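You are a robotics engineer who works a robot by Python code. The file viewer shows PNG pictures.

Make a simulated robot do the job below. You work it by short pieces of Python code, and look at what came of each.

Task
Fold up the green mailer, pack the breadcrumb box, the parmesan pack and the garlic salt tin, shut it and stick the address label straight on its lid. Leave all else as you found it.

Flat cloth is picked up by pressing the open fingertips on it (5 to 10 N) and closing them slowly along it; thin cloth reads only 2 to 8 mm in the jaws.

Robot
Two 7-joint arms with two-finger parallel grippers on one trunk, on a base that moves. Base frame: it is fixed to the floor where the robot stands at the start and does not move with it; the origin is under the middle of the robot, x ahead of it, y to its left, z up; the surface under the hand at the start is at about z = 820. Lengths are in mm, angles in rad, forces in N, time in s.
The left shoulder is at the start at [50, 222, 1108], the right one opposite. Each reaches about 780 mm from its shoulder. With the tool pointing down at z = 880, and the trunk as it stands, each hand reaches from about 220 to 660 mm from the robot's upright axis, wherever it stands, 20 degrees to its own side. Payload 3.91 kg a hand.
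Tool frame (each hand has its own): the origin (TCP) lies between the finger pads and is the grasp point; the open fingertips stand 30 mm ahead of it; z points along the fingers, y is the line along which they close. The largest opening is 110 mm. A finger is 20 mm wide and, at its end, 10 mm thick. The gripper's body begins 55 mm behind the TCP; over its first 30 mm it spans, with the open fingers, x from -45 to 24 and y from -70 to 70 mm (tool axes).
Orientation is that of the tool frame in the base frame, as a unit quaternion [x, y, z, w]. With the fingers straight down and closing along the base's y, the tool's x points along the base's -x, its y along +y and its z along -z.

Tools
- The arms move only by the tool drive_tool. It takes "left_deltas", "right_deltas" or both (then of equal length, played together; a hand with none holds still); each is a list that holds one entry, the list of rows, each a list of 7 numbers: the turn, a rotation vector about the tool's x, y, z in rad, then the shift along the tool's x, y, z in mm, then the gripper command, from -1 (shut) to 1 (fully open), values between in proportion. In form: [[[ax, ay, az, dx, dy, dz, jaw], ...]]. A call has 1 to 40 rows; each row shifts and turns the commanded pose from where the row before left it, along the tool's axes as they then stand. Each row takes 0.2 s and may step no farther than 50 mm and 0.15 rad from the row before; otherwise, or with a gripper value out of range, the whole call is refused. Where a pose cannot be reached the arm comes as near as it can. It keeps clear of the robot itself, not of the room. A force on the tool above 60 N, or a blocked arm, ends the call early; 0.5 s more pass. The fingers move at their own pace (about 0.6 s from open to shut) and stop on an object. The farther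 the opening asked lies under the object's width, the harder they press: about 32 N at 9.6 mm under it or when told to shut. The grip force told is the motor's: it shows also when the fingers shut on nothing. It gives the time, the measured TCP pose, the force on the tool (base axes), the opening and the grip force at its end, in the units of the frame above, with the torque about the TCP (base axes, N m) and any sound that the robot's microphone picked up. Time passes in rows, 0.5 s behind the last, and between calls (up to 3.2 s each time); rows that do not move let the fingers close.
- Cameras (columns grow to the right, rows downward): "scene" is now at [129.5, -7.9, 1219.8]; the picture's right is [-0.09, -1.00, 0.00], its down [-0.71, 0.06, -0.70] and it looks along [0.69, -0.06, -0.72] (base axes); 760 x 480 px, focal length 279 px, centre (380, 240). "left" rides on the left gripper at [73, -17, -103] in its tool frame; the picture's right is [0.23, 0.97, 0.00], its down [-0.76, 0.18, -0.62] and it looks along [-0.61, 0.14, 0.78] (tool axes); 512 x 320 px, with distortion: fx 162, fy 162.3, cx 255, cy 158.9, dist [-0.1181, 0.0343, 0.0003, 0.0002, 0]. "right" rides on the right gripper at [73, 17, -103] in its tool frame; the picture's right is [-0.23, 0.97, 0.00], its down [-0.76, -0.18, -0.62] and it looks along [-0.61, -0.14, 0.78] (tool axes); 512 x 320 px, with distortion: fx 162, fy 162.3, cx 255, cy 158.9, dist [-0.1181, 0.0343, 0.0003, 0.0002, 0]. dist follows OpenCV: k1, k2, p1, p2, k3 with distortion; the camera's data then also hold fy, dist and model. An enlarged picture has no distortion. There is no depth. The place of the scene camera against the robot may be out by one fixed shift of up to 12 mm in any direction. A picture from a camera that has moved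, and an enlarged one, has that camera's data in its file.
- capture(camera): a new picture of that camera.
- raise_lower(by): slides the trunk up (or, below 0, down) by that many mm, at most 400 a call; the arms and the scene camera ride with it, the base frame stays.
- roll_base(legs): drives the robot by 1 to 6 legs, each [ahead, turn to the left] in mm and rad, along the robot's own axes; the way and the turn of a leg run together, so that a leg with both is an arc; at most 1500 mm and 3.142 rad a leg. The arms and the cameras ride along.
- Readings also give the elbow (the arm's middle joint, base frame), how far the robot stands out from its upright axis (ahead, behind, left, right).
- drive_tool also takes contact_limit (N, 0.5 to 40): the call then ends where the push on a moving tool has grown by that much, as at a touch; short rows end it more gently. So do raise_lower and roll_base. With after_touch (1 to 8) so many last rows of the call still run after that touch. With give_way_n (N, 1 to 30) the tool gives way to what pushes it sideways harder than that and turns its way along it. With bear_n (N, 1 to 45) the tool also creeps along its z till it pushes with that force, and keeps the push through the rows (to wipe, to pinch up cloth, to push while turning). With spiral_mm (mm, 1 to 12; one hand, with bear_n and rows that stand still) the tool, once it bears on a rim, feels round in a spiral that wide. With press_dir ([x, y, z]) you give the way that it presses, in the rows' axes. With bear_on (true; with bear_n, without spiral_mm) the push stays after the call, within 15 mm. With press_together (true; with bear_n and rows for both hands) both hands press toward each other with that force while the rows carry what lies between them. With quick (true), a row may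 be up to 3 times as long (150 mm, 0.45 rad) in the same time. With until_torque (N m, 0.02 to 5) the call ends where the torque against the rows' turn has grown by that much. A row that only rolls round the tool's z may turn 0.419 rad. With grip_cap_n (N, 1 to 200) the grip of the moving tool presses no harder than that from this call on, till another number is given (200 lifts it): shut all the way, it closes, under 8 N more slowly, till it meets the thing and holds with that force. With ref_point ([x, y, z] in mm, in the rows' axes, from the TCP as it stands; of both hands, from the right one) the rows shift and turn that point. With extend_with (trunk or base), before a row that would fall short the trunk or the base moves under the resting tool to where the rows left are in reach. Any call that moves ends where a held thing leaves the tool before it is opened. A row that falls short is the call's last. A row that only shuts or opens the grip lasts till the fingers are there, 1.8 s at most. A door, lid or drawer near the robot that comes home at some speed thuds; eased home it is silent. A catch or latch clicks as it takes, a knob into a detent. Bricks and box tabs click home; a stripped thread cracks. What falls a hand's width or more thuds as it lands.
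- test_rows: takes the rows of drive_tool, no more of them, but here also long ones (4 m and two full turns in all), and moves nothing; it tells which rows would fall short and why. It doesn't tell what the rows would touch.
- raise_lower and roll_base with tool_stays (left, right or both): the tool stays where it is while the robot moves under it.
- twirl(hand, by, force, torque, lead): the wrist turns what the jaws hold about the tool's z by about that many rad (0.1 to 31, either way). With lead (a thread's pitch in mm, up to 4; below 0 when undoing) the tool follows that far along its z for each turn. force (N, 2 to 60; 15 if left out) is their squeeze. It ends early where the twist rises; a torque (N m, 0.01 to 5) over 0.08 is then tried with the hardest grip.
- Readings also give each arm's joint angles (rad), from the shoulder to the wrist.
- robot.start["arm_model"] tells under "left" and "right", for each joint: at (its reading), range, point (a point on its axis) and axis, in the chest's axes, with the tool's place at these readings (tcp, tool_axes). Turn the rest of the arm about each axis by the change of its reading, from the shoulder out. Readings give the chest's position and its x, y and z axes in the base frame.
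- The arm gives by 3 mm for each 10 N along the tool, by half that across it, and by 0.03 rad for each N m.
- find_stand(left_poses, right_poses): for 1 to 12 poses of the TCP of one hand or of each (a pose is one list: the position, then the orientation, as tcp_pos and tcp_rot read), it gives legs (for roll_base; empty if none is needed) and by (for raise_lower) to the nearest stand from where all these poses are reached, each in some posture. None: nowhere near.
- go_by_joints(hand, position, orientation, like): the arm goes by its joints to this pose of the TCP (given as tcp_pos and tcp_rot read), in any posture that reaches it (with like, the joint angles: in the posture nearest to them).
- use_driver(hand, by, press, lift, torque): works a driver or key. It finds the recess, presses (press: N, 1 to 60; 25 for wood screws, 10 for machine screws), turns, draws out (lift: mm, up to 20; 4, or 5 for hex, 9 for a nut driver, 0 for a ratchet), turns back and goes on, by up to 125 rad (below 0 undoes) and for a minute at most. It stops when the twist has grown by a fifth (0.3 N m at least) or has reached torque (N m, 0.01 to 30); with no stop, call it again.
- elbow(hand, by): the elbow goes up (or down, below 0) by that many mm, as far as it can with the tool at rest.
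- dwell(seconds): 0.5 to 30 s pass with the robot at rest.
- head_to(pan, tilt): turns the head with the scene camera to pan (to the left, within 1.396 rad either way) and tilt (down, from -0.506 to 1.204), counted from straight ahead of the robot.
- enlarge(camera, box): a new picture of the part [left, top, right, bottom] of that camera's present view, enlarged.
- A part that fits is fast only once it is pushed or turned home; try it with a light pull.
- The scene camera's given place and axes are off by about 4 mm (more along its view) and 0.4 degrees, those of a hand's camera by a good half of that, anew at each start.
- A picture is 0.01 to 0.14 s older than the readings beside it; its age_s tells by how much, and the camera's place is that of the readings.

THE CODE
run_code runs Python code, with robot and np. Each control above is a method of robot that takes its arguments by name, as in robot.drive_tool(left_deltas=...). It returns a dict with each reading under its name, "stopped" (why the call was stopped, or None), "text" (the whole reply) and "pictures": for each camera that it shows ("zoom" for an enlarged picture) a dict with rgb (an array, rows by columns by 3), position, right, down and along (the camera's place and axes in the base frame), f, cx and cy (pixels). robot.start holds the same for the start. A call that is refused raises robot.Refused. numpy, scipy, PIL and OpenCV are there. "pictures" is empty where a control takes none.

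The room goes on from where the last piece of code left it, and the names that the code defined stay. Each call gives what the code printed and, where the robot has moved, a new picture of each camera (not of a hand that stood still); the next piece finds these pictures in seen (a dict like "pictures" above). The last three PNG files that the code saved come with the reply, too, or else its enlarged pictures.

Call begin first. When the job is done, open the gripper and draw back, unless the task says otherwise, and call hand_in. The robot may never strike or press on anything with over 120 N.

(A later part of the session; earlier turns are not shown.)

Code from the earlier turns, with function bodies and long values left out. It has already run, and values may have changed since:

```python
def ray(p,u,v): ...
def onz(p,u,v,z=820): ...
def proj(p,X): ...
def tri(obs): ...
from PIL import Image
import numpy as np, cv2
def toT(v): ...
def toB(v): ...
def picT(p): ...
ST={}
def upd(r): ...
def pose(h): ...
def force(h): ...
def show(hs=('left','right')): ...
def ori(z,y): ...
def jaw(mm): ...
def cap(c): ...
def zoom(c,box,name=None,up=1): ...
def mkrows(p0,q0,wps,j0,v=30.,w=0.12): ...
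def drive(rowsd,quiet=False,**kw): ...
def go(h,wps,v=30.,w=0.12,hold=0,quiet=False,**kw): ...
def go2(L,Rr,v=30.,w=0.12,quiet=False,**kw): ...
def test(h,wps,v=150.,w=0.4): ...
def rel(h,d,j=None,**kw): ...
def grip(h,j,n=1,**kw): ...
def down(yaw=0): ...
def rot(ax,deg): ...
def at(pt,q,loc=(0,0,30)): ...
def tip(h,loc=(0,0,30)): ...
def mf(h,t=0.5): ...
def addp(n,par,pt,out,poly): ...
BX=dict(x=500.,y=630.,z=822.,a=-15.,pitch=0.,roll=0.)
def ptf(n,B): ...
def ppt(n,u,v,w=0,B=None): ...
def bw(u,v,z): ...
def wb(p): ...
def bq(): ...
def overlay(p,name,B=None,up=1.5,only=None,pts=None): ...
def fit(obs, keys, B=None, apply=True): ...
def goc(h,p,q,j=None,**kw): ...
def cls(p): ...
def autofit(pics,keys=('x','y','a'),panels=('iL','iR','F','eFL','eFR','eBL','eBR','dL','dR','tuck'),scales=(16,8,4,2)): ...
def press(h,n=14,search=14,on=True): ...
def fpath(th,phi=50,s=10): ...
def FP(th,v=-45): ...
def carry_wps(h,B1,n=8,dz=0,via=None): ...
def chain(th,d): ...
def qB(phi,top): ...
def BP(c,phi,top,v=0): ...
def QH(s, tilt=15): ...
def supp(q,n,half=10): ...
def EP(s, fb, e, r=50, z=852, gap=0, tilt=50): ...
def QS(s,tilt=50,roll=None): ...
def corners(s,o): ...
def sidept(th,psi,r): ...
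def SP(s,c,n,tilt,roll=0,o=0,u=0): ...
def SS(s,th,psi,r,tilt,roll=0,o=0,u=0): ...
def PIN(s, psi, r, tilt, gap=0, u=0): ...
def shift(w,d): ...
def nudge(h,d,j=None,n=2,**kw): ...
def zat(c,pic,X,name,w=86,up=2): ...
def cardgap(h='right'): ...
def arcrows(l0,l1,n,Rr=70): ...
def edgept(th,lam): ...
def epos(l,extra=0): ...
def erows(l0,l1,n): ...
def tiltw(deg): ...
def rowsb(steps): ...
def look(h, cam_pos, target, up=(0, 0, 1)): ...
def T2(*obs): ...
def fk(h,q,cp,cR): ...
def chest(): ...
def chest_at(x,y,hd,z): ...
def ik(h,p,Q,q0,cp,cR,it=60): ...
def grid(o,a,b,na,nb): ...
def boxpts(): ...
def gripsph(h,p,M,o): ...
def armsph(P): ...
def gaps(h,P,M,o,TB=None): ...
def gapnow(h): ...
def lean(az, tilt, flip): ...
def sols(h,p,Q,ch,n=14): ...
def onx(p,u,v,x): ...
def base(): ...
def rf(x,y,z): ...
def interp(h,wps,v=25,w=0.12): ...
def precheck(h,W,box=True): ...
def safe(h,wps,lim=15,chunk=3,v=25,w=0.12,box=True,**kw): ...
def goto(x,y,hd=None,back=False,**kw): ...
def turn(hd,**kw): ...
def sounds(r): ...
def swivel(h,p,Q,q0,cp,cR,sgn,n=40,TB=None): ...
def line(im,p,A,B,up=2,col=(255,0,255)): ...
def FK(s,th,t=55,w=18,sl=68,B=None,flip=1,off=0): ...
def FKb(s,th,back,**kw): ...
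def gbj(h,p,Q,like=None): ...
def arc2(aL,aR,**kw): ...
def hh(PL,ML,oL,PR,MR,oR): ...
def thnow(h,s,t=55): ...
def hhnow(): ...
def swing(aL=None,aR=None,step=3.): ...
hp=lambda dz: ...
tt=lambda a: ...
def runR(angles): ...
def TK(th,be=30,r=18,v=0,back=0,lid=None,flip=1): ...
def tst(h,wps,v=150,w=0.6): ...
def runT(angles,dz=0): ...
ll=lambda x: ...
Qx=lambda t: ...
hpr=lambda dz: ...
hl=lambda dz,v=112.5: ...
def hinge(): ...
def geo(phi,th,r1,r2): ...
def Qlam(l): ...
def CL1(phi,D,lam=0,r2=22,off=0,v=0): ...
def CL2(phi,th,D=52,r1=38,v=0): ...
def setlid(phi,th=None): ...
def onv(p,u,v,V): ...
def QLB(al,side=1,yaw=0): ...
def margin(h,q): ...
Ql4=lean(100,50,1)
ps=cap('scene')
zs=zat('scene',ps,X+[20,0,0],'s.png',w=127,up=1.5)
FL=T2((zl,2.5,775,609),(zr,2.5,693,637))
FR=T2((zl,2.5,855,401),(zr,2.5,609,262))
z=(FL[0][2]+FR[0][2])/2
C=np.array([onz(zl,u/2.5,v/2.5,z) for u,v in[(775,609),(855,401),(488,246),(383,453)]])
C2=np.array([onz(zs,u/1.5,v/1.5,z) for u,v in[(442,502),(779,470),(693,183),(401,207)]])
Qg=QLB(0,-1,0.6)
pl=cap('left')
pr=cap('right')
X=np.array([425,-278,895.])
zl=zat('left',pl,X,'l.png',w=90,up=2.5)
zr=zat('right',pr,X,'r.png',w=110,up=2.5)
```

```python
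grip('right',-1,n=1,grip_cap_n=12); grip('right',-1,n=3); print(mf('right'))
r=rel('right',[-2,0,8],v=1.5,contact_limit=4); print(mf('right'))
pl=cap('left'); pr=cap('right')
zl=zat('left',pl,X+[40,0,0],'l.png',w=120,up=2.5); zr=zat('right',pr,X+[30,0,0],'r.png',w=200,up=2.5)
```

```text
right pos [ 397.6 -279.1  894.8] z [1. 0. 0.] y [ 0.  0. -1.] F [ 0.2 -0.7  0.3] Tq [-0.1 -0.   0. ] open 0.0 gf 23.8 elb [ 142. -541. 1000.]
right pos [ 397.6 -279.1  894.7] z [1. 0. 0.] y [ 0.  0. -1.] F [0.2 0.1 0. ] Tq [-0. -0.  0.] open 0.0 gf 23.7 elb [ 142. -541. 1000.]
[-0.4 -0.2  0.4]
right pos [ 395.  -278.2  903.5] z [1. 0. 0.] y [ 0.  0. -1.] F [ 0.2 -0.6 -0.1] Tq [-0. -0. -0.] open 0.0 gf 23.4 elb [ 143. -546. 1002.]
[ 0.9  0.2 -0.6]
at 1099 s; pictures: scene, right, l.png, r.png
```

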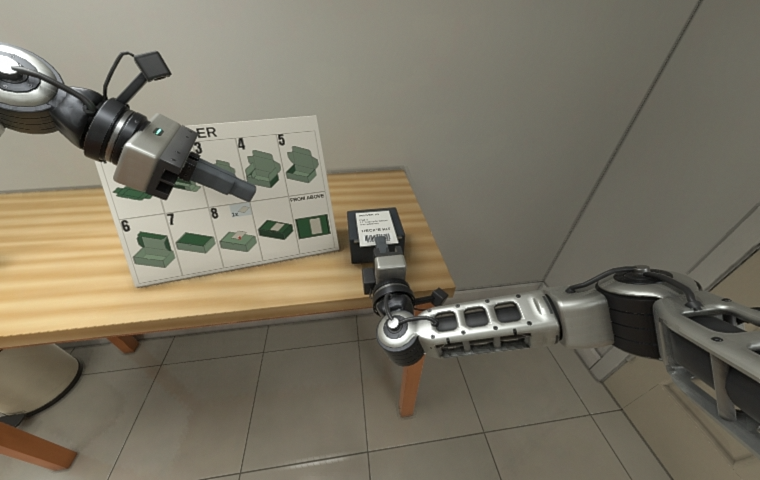

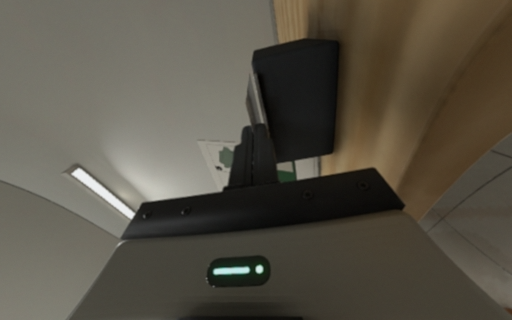

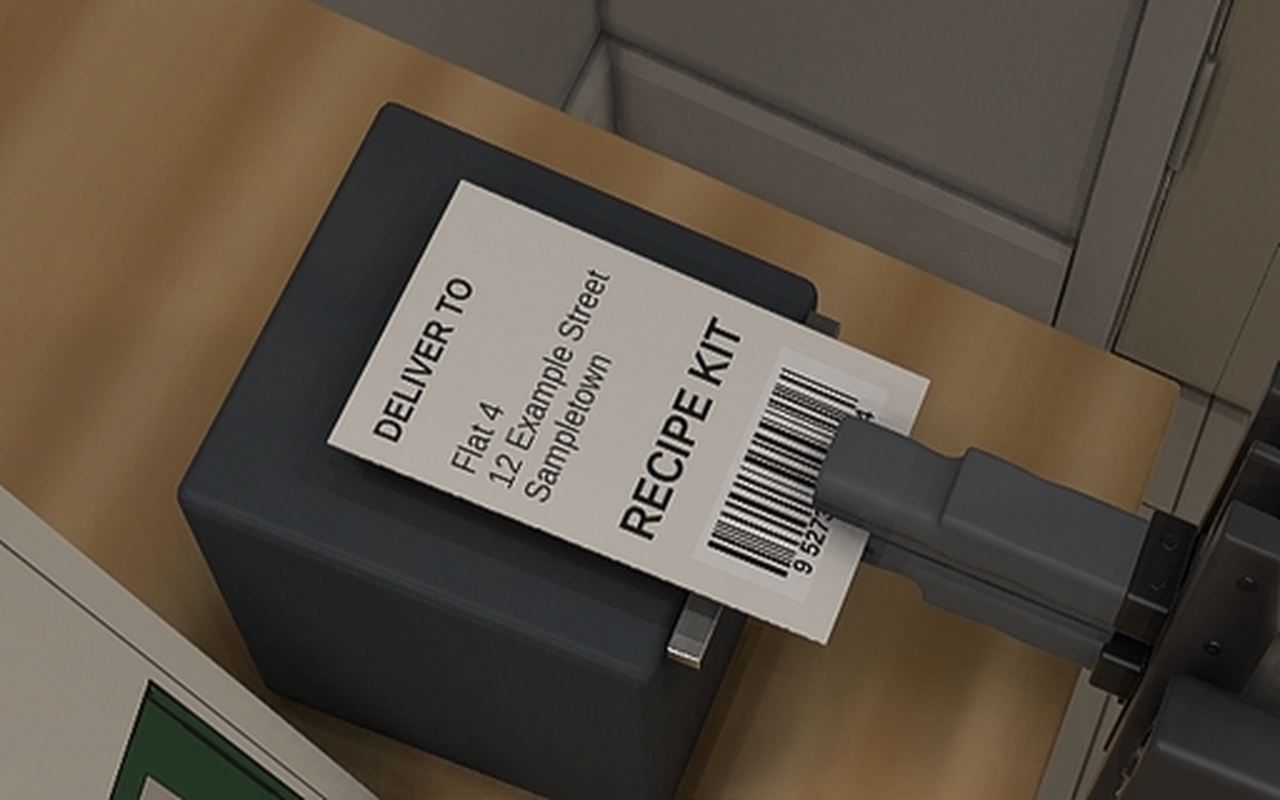

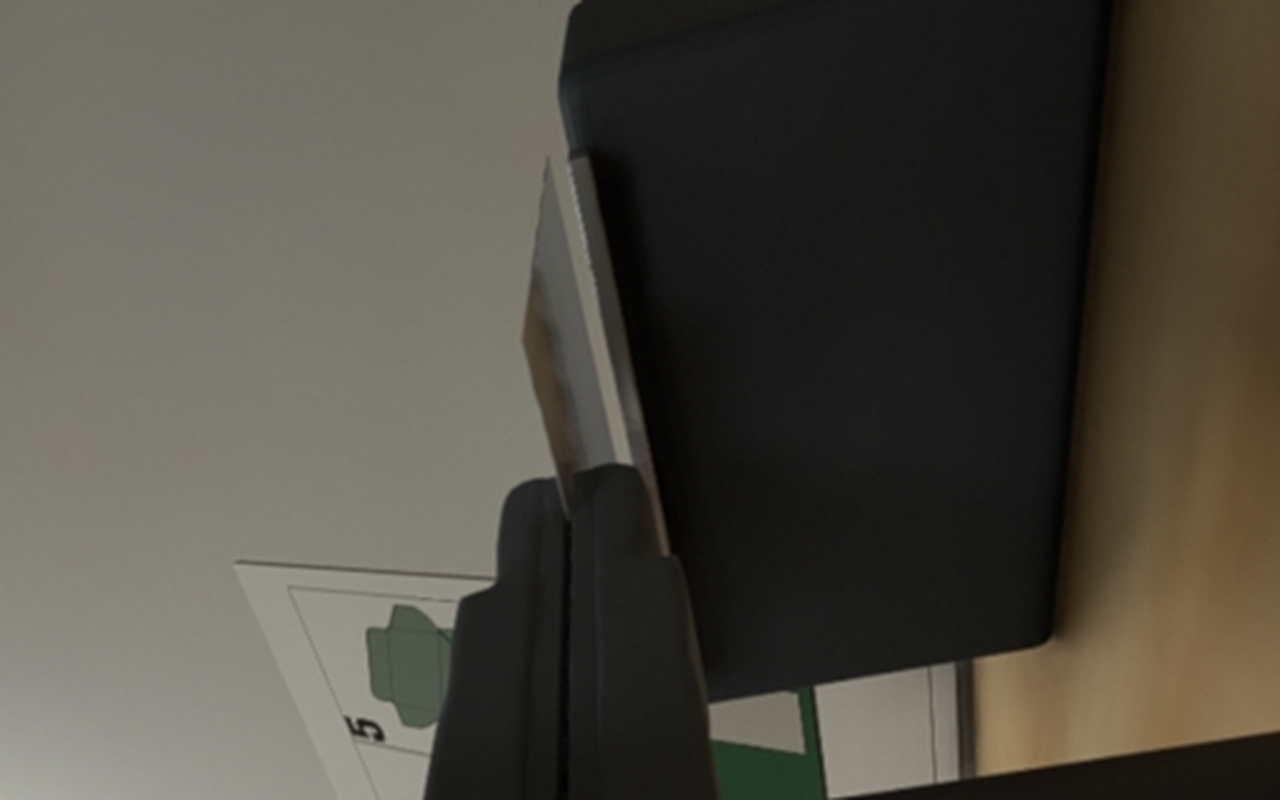

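```python
p,q=pose('right')
go('right',[(p+[-5,0,30],q),(at(rf(490,-70,1010),q),q)],v=15,quiet=True); print(ST['right_joint angles'],ST['right_opening'])
hd=base()[2]; ql=rot('z',hd)*lean(130,25,1)
ok=safe('left',[(rf(450,200,1190),ql,jaw(40))],lim=25,chunk=4); print(ST['stands out'],ST['left_joint angles'])
for bx,by in((-42,680),(-52,730),(-30,690),(-30,640)):
    ch=chest_at(bx,by,0,1146)
    Q=QLB(9,-1); qr=ik('right',at([447.5,670.5,904],Q),Q,ST['right_joint angles'],*ch)
    qr2=ik('right',at([420,670.5,910],Q),Q,ST['right_joint angles'],*ch)
    out=[]
    for tl in(10,20):
        Q2=lean(180,tl,1); S=sorted(sols('left',at([535,670.5,893],Q2),Q2,ch,n=8),key=lambda x:-margin('left',x[0]))
        if S and qr is not None:
            PL,ML,_=fk('left',S[0][0],*ch); PR,MR,_=fk('right',qr,*ch); out.append((tl,S[0][0].round(1).tolist(),round(hh(PL,ML,40,PR,MR,0))))
    print(bx,by,None if qr is None else qr.round(2),None if qr2 is None else qr2.round(2),out)
```

```text
[1.159, 0.59, -1.724, 2.218, -0.501, -1.635, 0.089] 0.0
left ok; least gap 236 now {'card': 261, 'wall': 529, 'table': 406, 'box': 546} tip [ 328.9  -40.4 1161.5] elb [  79.6  229.6 1267.7]
[501.0, 293.0, 514.0, 432.0] [2.248, 0.922, -1.747, 1.728, -1.093, 1.429, -0.033]
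-42 680 [ 1.   0.3 -1.8  1.9 -0.5 -1.7  0.1] [ 1.   0.3 -1.8  2.  -0.5 -1.8  0.1] [(10, [1.5, 0.0, -1.6, 0.9, -1.8, 1.4, 0.9], 55), (20, [1.5, 0.1, -1.6, 1.2, -1.9, 1.3, 1.1], 39)]
-52 730 [ 1.   0.5 -1.8  2.  -0.5 -1.6  0.2] [ 1.   0.5 -1.8  2.1 -0.5 -1.7  0.2] [(10, [1.5, -0.2, -1.7, 0.6, -1.6, 1.4, 0.8], 54), (20, [1.4, -0.1, -1.5, 0.9, -2.0, 1.4, 1.0], 39)]
-30 690 [ 1.   0.3 -1.8  2.  -0.5 -1.7  0.1] [ 1.   0.3 -1.8  2.  -0.5 -1.8  0.1] [(10, [1.5, 0.0, -1.6, 1.0, -1.8, 1.4, 1.0], 54), (20, [1.4, 0.1, -1.5, 1.2, -2.0, 1.4, 1.1], 39)]
-30 640 [ 1.   0.2 -1.8  1.8 -0.5 -1.7  0.1] [ 1.   0.2 -1.8  1.9 -0.5 -1.8  0.1] [(10, [1.6, 0.2, -1.8, 1.1, -1.6, 1.3, 1.0], 55), (20, [1.6, 0.2, -1.7, 1.4, -1.9, 1.3, 1.2], 39)]
at 1104 s; pictures: scene, right, left
```

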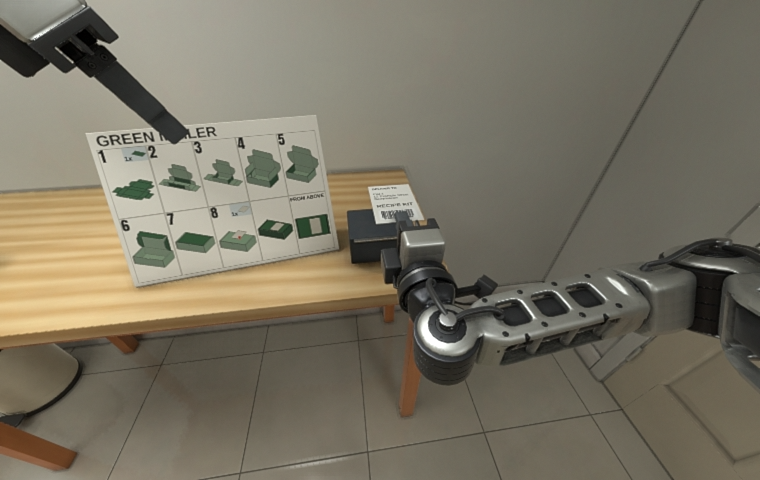

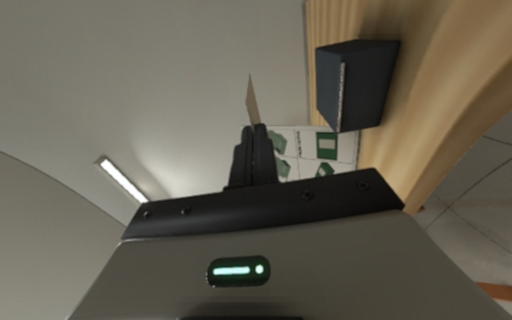

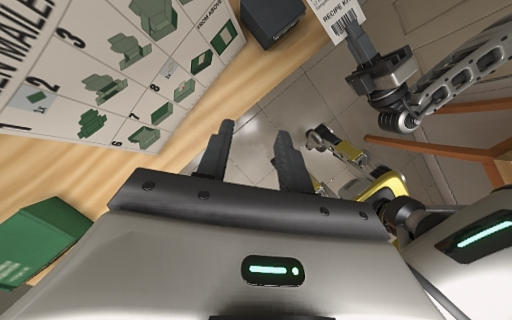

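```python
r=goto(5,680,0,back=True)
r=upd(robot.roll_base(legs=[[-40,0]])); sounds(r)
upd(robot.head_to(pan=0,tilt=0.75)); print(base()); show()
ps=cap('scene'); overlay(ps,'s.png',only=('lid','F','oL','oR'))
```

```text
[[0.0, -1.69], [-904.61, 0.0], [0.0, 1.73]] -> [-34.3 684.6   3.7] None
(np.float64(-76.16283586587512), np.float64(682.0412835253214), np.float64(3.666929888837269))
left pos [ 363.   907.2 1188. ] z [ 0.3 -0.3 -0.9] y [-0.7 -0.7 -0. ] F [-0.4 -0.1 -0.2] Tq [ 0. -0. -0.] open 40.0 gf 0.0 elb [  96. 1143. 1270.]
right pos [ 389.6  635.5 1010.4] z [1.  0.1 0. ] y [ 0.  0. -1.] F [ 1.1 -0.1  0. ] Tq [ 0. -0.  0.] open 0.0 gf 24.2 elb [ 231.  328. 1041.]
at 1120 s; pictures: scene, right, left, s.png
```

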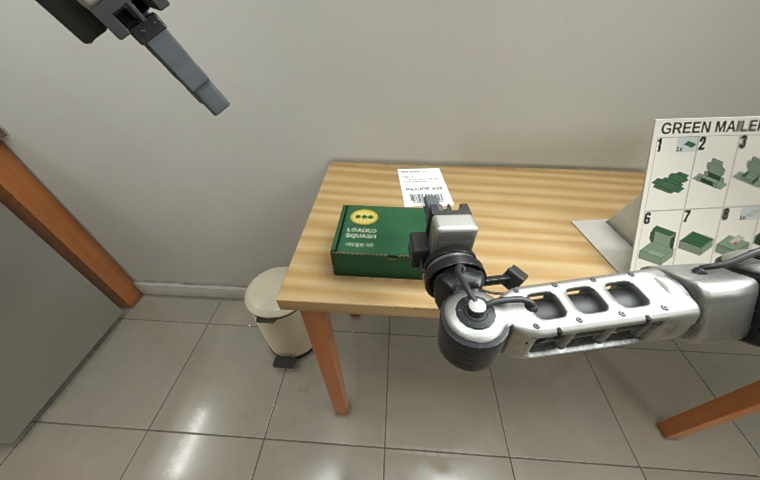

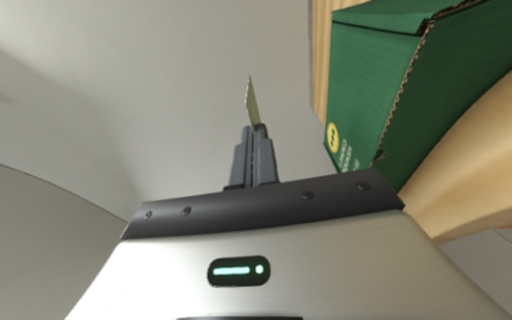

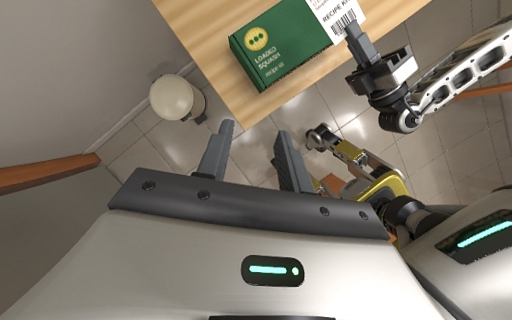

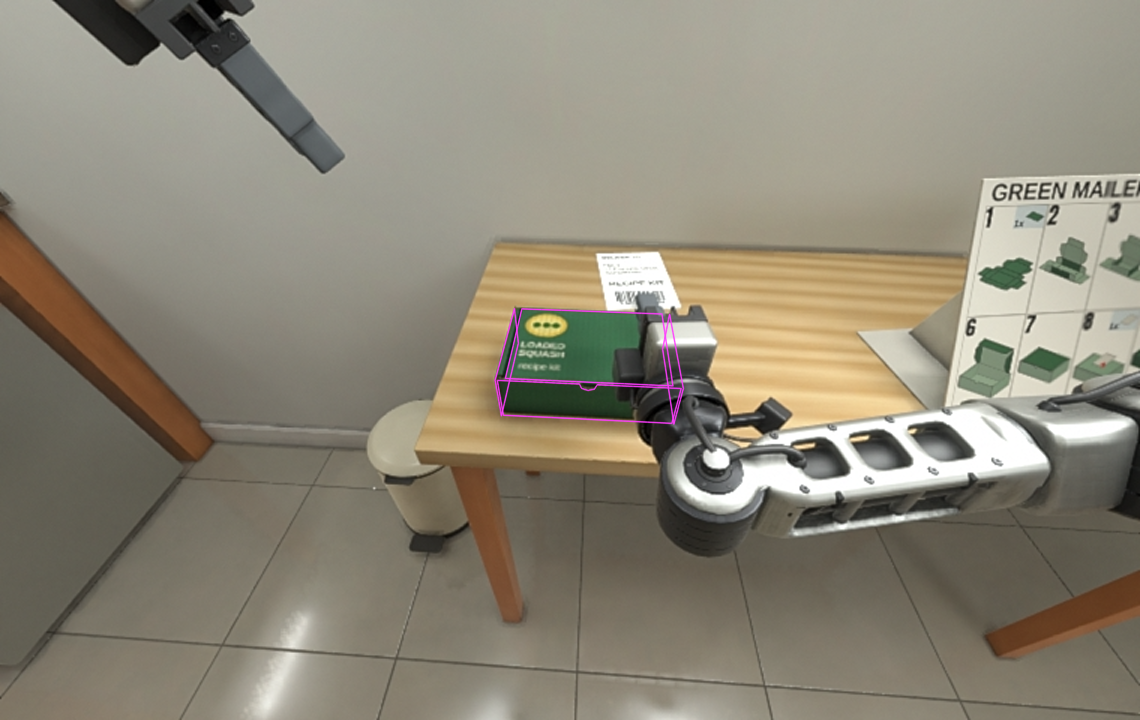

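```python
r=upd(robot.roll_base(legs=[[45,0]])); sounds(r); print(base())
Qs=QLB(9,-1,BX['a'])
ok=safe('right',[(at(bw(-42,-22,960),Qs),Qs),(at(bw(-42,-22,930),Qs),Qs)],lim=3,chunk=3)
goc('right',at(bw(-42,-22,930),Qs),Qs)
Qv=lean(130,20,1)
ok=safe('left',[(at(bw(20,85,1060),Qv),Qv),(at(bw(20,70,1010),Qv),Qv)],lim=20,chunk=3); print(hhnow(),ST['left_joint angles'],ST['right_joint angles'])
pl=cap('left'); overlay(pl,'l.png',up=2.5,only=('lid','F','oL','oR'))
```

```text
(np.float64(-29.75735532090125), np.float64(685.6553360138794), np.float64(3.7815214478634336))
right ok; least gap 24 now {'card': 210, 'wall': 454, 'table': 51, 'box': 24} tip [447.8 669.5 928.1] elb [278.  387.7 996.9]
right pos [417.9 671.  935.5] z [ 1.   0.  -0.2] y [-0.2 -0.  -1. ] F [-0.2  0.1 -0.1] Tq [ 0. -0. -0.] open 0.0 gf 23.4 elb [280. 387. 996.]
left ok; least gap 117 now {'card': 487, 'wall': 337, 'table': 251, 'box': 117} tip [ 510.   762.7 1011.4] elb [ 264.8 1028.5 1235.3]
97 [1.904, 0.417, -1.848, 1.419, -1.25, 1.136, 0.007] [1.014, 0.387, -1.731, 2.058, -0.454, -1.785, 0.101]
at 1128 s; pictures: scene, right, left, l.png
```

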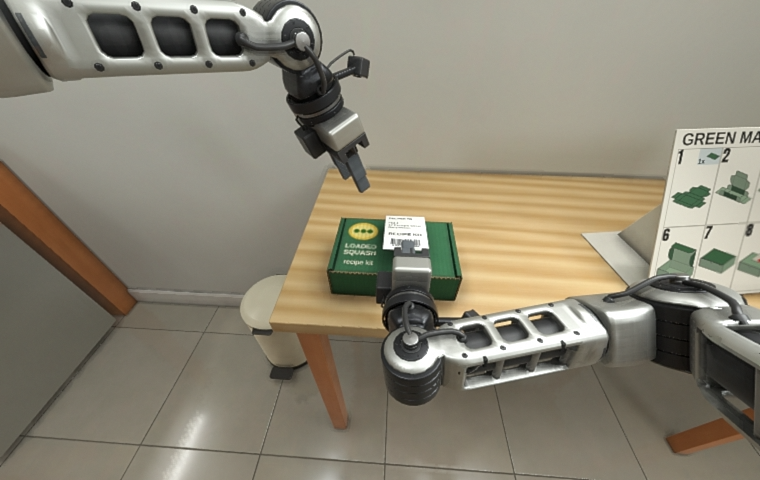

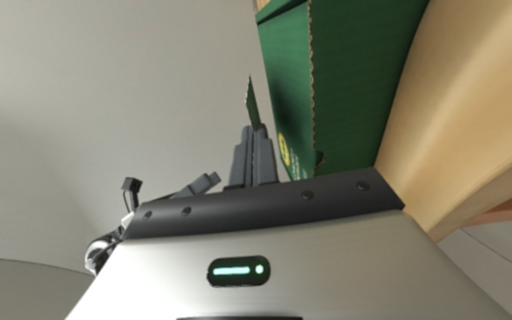

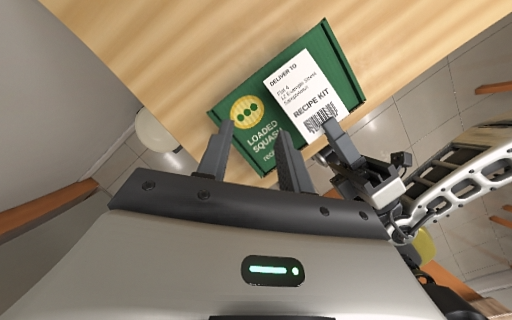

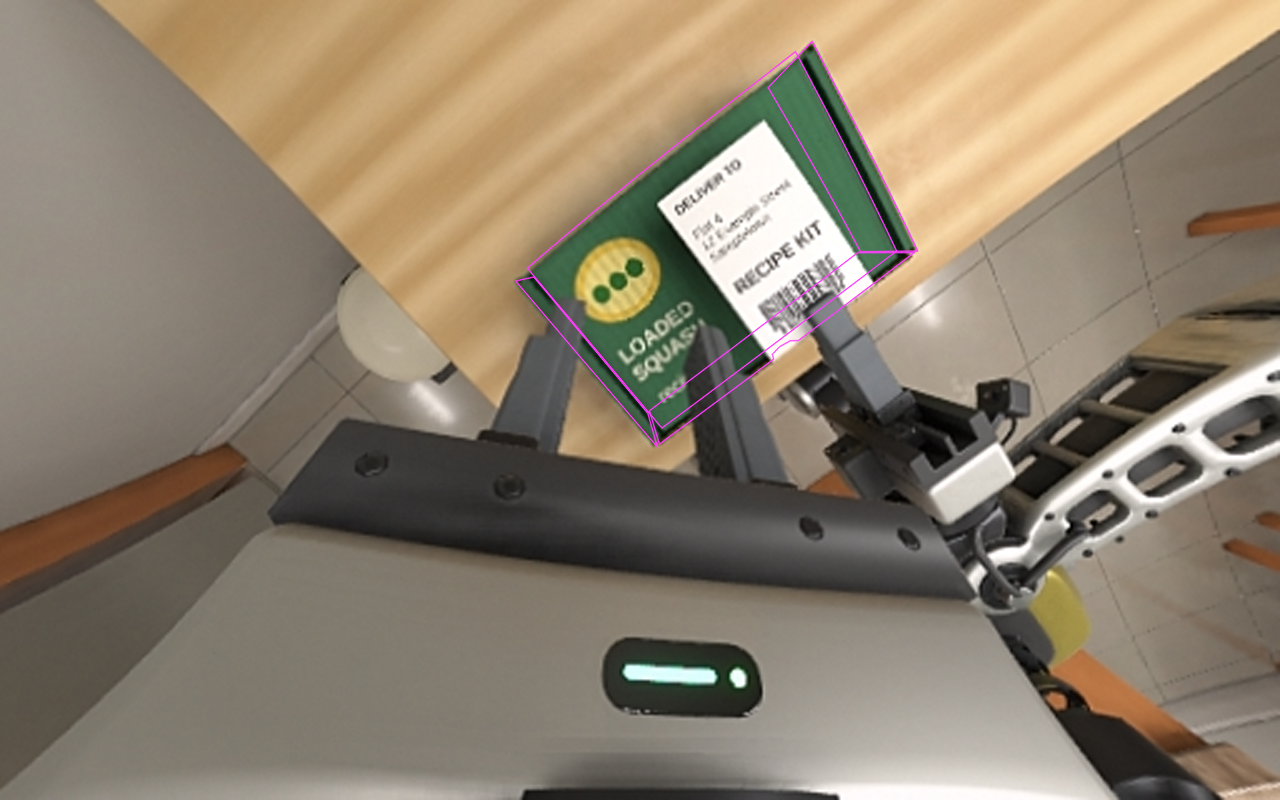

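```python
goc('right',at(bw(-42,-22,911),Qs),Qs,v=5)
pl=cap('left')
zl=zoom('left',[195,8,385,185],None); overlay(zl,None); Image.fromarray(zl['rgb']).resize((1536,960),Image.LANCZOS).save('l.png')
zs=zoom('scene',[325,195,465,283],'s.png',up=1.7)
zr=zoom('right',[200,10,400,200],'r.png',up=2.5); print(tip('right'))
```

```text
right pos [418.1 671.2 916.6] z [ 1.  -0.  -0.2] y [-0.2  0.  -1. ] F [-0.3  0.1  0.5] Tq [-0. -0.  0.] open 0.0 gf 23.0 elb [273. 387. 988.]
[447.7 671.1 911.9]
at 1131 s; pictures: scene, right, l.png, s.png, r.png
```

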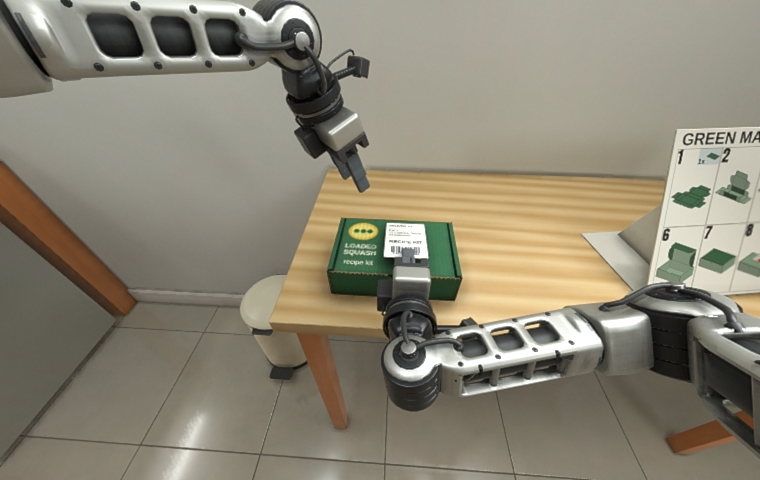

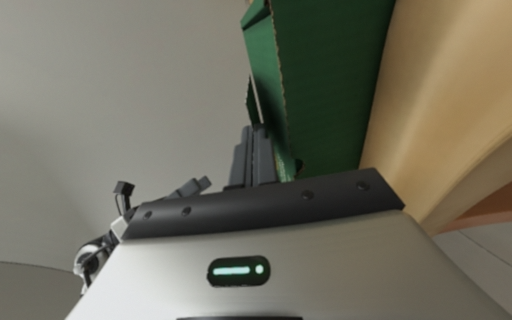

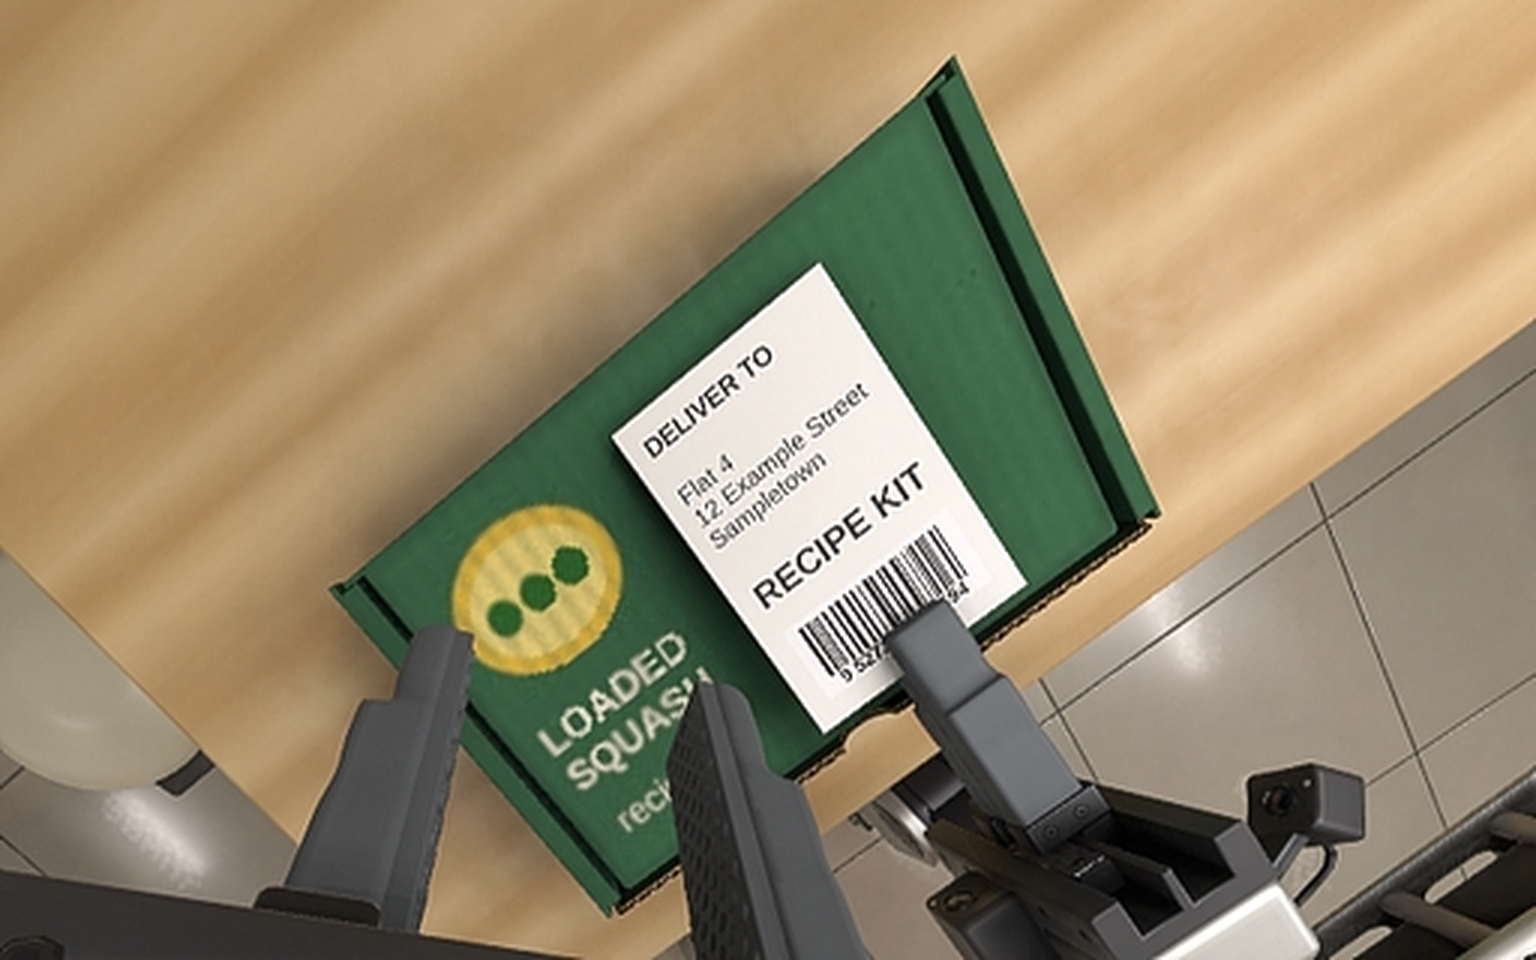

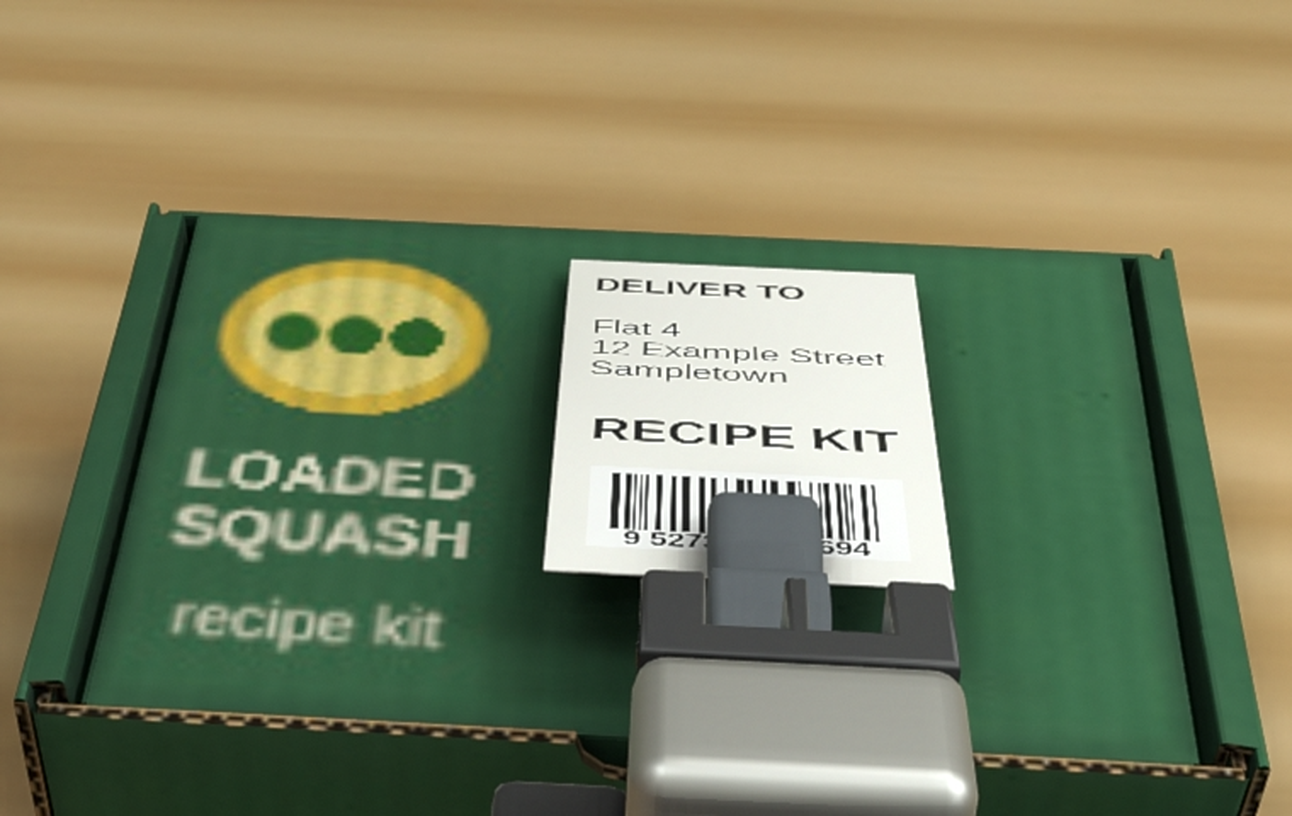

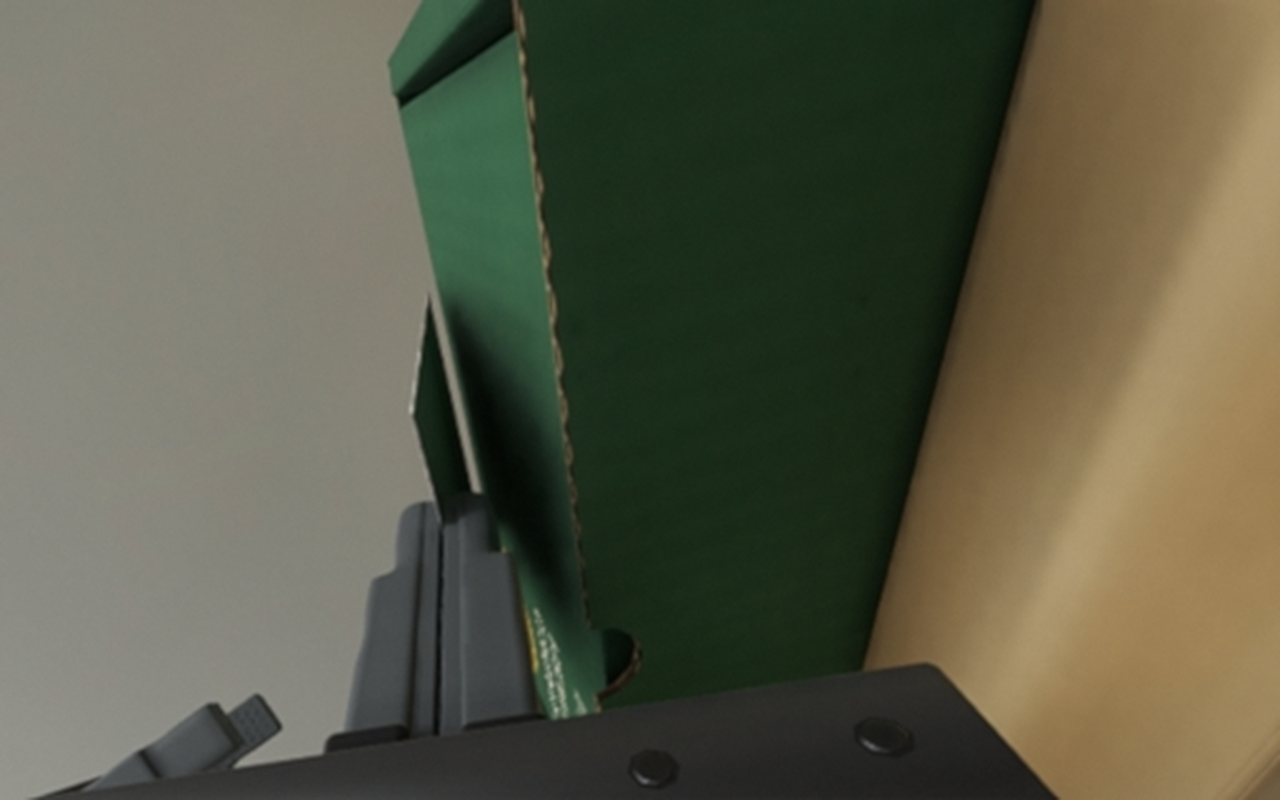

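```python
h=tip('right')[2]; zf=h+15*np.sin(np.radians(9)); zb=h-99*np.sin(np.radians(9))
def ang(a,b): return round(float(np.degrees(np.arctan2(b[0]-a[0],-(b[1]-a[1])))),2)   # a left, b right; >0 = turned counter-clockwise
k=3
Lb=[onz(zl,u/k,v/k,z) for u,v,z in[(823,735,zf),(1028,584,zf),(820,262,zb),(611,437,zb)]]
Ld=[onz(zl,u/k,v/k,z) for u,v,z in[(627,886,887),(1117,530,887),(924,97,890),(360,579,890)]]
print('left cam label',np.array([wb(x) for x in Lb]).round(1).tolist(),ang(Lb[0],Lb[1]),ang(Lb[3],Lb[2]))
print('left cam lid  ',np.array([wb(x) for x in Ld]).round(1).tolist(),ang(Ld[0],Ld[1]),ang(Ld[3],Ld[2]))
k=1.7
Lb=[onz(zs,u/k,v/k,z) for u,v,z in[(543,570,zf),(955,590,zf),(915,274,zb),(571,260,zb)]]
Ld=[onz(zs,u/k,v/k,z) for u,v,z in[(38,706,890.5),(1245,772,890.5),(1122,257,890),(198,214,890)]]
print('scene label',np.array([wb(x) for x in Lb]).round(1).tolist(),ang(Lb[0],Lb[1]),ang(Lb[3],Lb[2]))
print('scene box  ',np.array([wb(x) for x in Ld]).round(1).tolist(),ang(Ld[0],Ld[1]),ang(Ld[3],Ld[2]))
```

```text
left cam label [[-56.8, 19.7, 914.2], [-57.1, -56.7, 914.2], [55.1, -56.9, 896.4], [55.3, 19.1, 896.4]] -0.09 -0.03
left cam lid   [[-70.5, 104.7, 887.0], [-72.4, -103.3, 887.0], [71.1, -105.1, 890.0], [71.4, 106.8, 890.0]] -0.43 0.01
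scene label [[-54.6, 16.5, 914.2], [-55.0, -60.0, 914.2], [57.9, -60.6, 896.4], [58.0, 15.9, 896.4]] -0.21 -0.03
scene box   [[-73.4, 111.2, 890.5], [-75.5, -114.8, 890.5], [74.6, -109.1, 890.0], [77.2, 103.3, 890.0]] -0.43 -0.61
at 1131 s; pictures: none, as the robot has not moved
```

```python
Qs=QLB(9,-1,BX['a']-0.25)
Qp2=lean(180+BX['a'],12,1)
lp=lambda u,z,v=-21.5: at(bw(u,v,z),Qp2,(-10,0,30))
ok=safe('left',[(at(bw(45,20,1000),lean(160,14,1)),lean(160,14,1)),(lp(46,940),Qp2),(lp(46,912),Qp2)],lim=3,chunk=2); print('gap',hhnow(),ST['left_joint angles'])
goc('right',at(bw(-41,-24,908),Qs),Qs,v=3)
nudge('right',[0,0,-2.5]); print(wb(tip('right')).round(1),mf('right'))
zr=zoom('right',[215,40,315,150],'r.png',up=2.5)
zs=zoom('scene',[325,195,465,283],'s.png',up=1.7)
```

```text
left ok; least gap 17 now {'card': 357, 'wall': 282, 'table': 159, 'box': 17} tip [546.3 671.4 909.8] elb [ 299.4  865.3 1188.8]
gap 66 [1.747, -0.154, -2.061, 0.848, -1.253, 1.183, 0.89]
right pos [418.8 668.7 911.8] z [ 1.  -0.  -0.2] y [-0.2  0.  -1. ] F [ 1.7 -0.7  0.6] Tq [-0.  0.  0.] open 0.0 gf 23.4 elb [269. 385. 987.]
[-42.1 -23.9 903.8] [-0.   0.5  1.3]
at 1137 s; pictures: scene, right, left, r.png, s.png
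```

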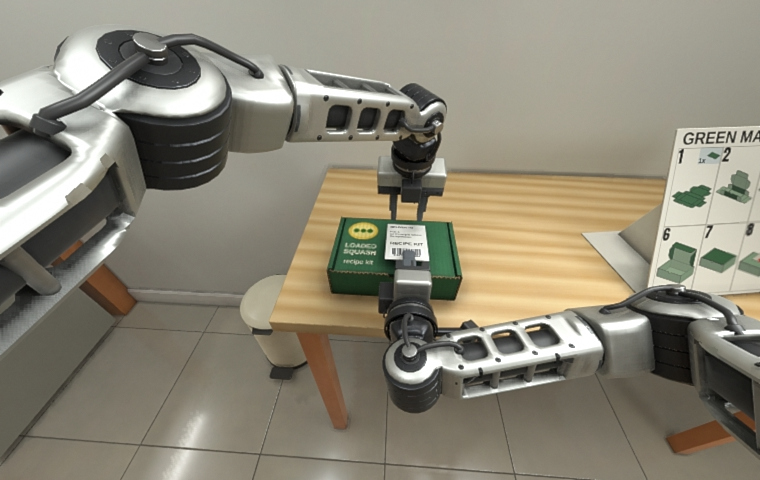

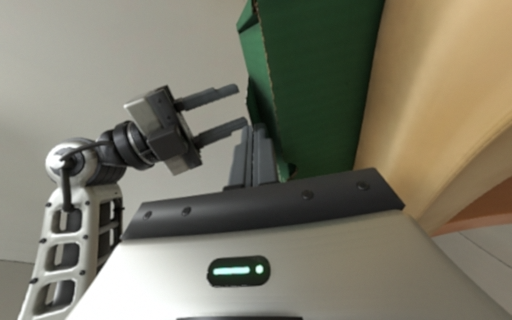

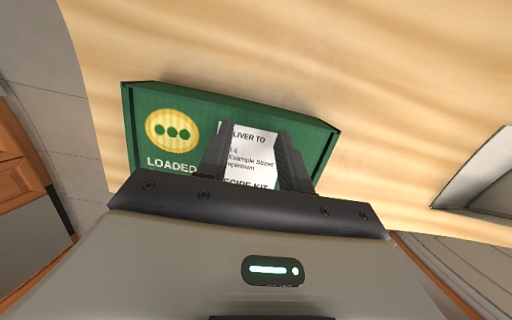

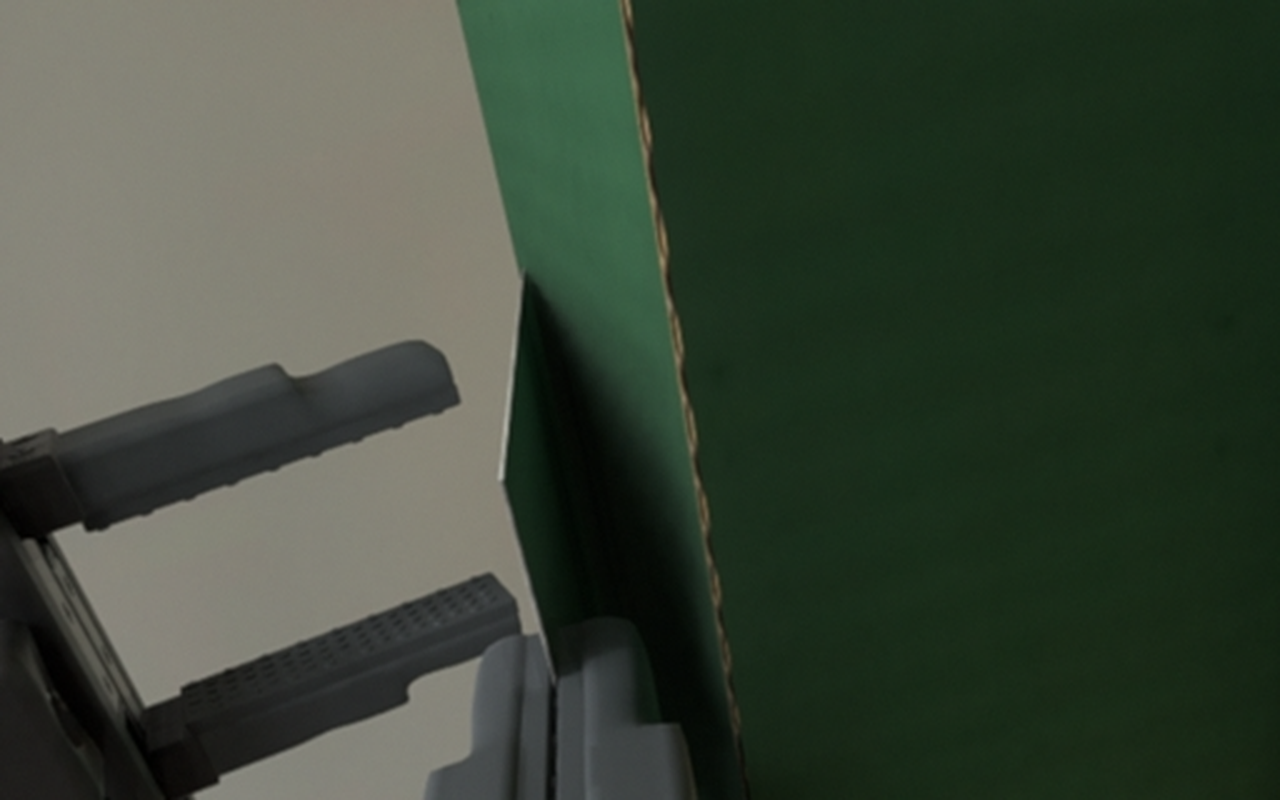

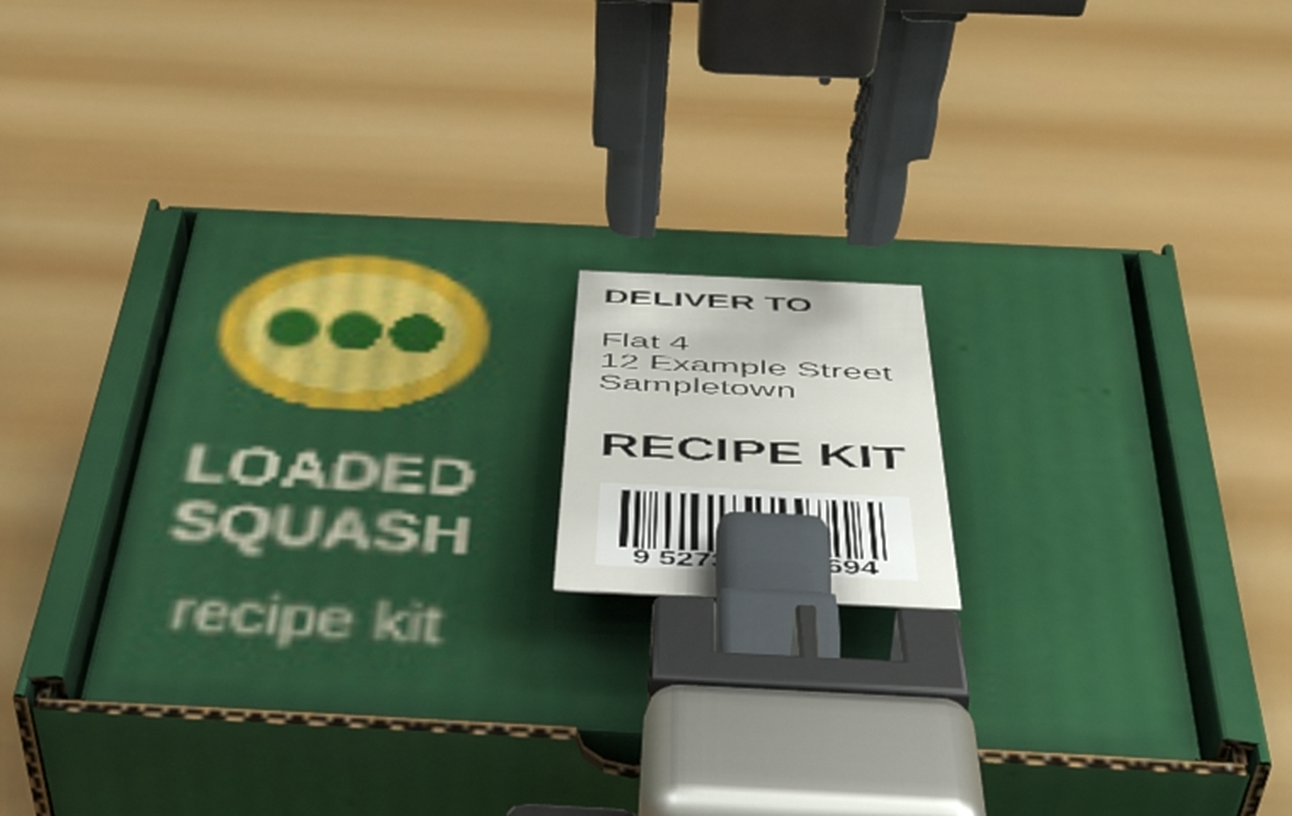

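```python
goc('left',lp(45,900),Qp2)
okp=press('left',n=5,search=13)
print(wb(tip('left',(-10,0,30))).round(1)); show()
zr=zoom('right',[215,40,315,150],'r.png',up=2.5)
zs=zoom('scene',[325,195,465,283],'s.png',up=1.7)
```

```text
left pos [536.8 670.4 931.6] z [ 0.2  0.  -1. ] y [ 0. -1. -0.] F [ 0.4 -0.9 -0.2] Tq [-0.  0.  0.] open 40.0 gf 0.0 elb [ 297.  867. 1184.]
touch at tip [542.8 670.8 895.1]
left pos [536.7 670.6 924.3] z [ 0.2  0.  -1. ] y [ 0. -1. -0.] F [-0.6 -0.2  4.9] Tq [0. 0. 0.] open 40.0 gf 0.1 elb [ 299.  868. 1181.]
[ 43.4 -21.9 892.9]
left pos [536.7 670.6 924.3] z [ 0.2  0.  -1. ] y [ 0. -1. -0.] F [-0.6 -0.2  4.9] Tq [0. 0. 0.] open 40.0 gf 0.1 elb [ 299.  868. 1181.]
right pos [417.9 668.6 908.3] z [ 1.  -0.  -0.1] y [-0.1  0.  -1. ] F [ 0.8 -0.1  0.3] Tq [-0.  -0.1  0. ] open 0.0 gf 24.0 elb [270. 383. 984.]
at 1142 s; pictures: scene, left, r.png, s.png
```

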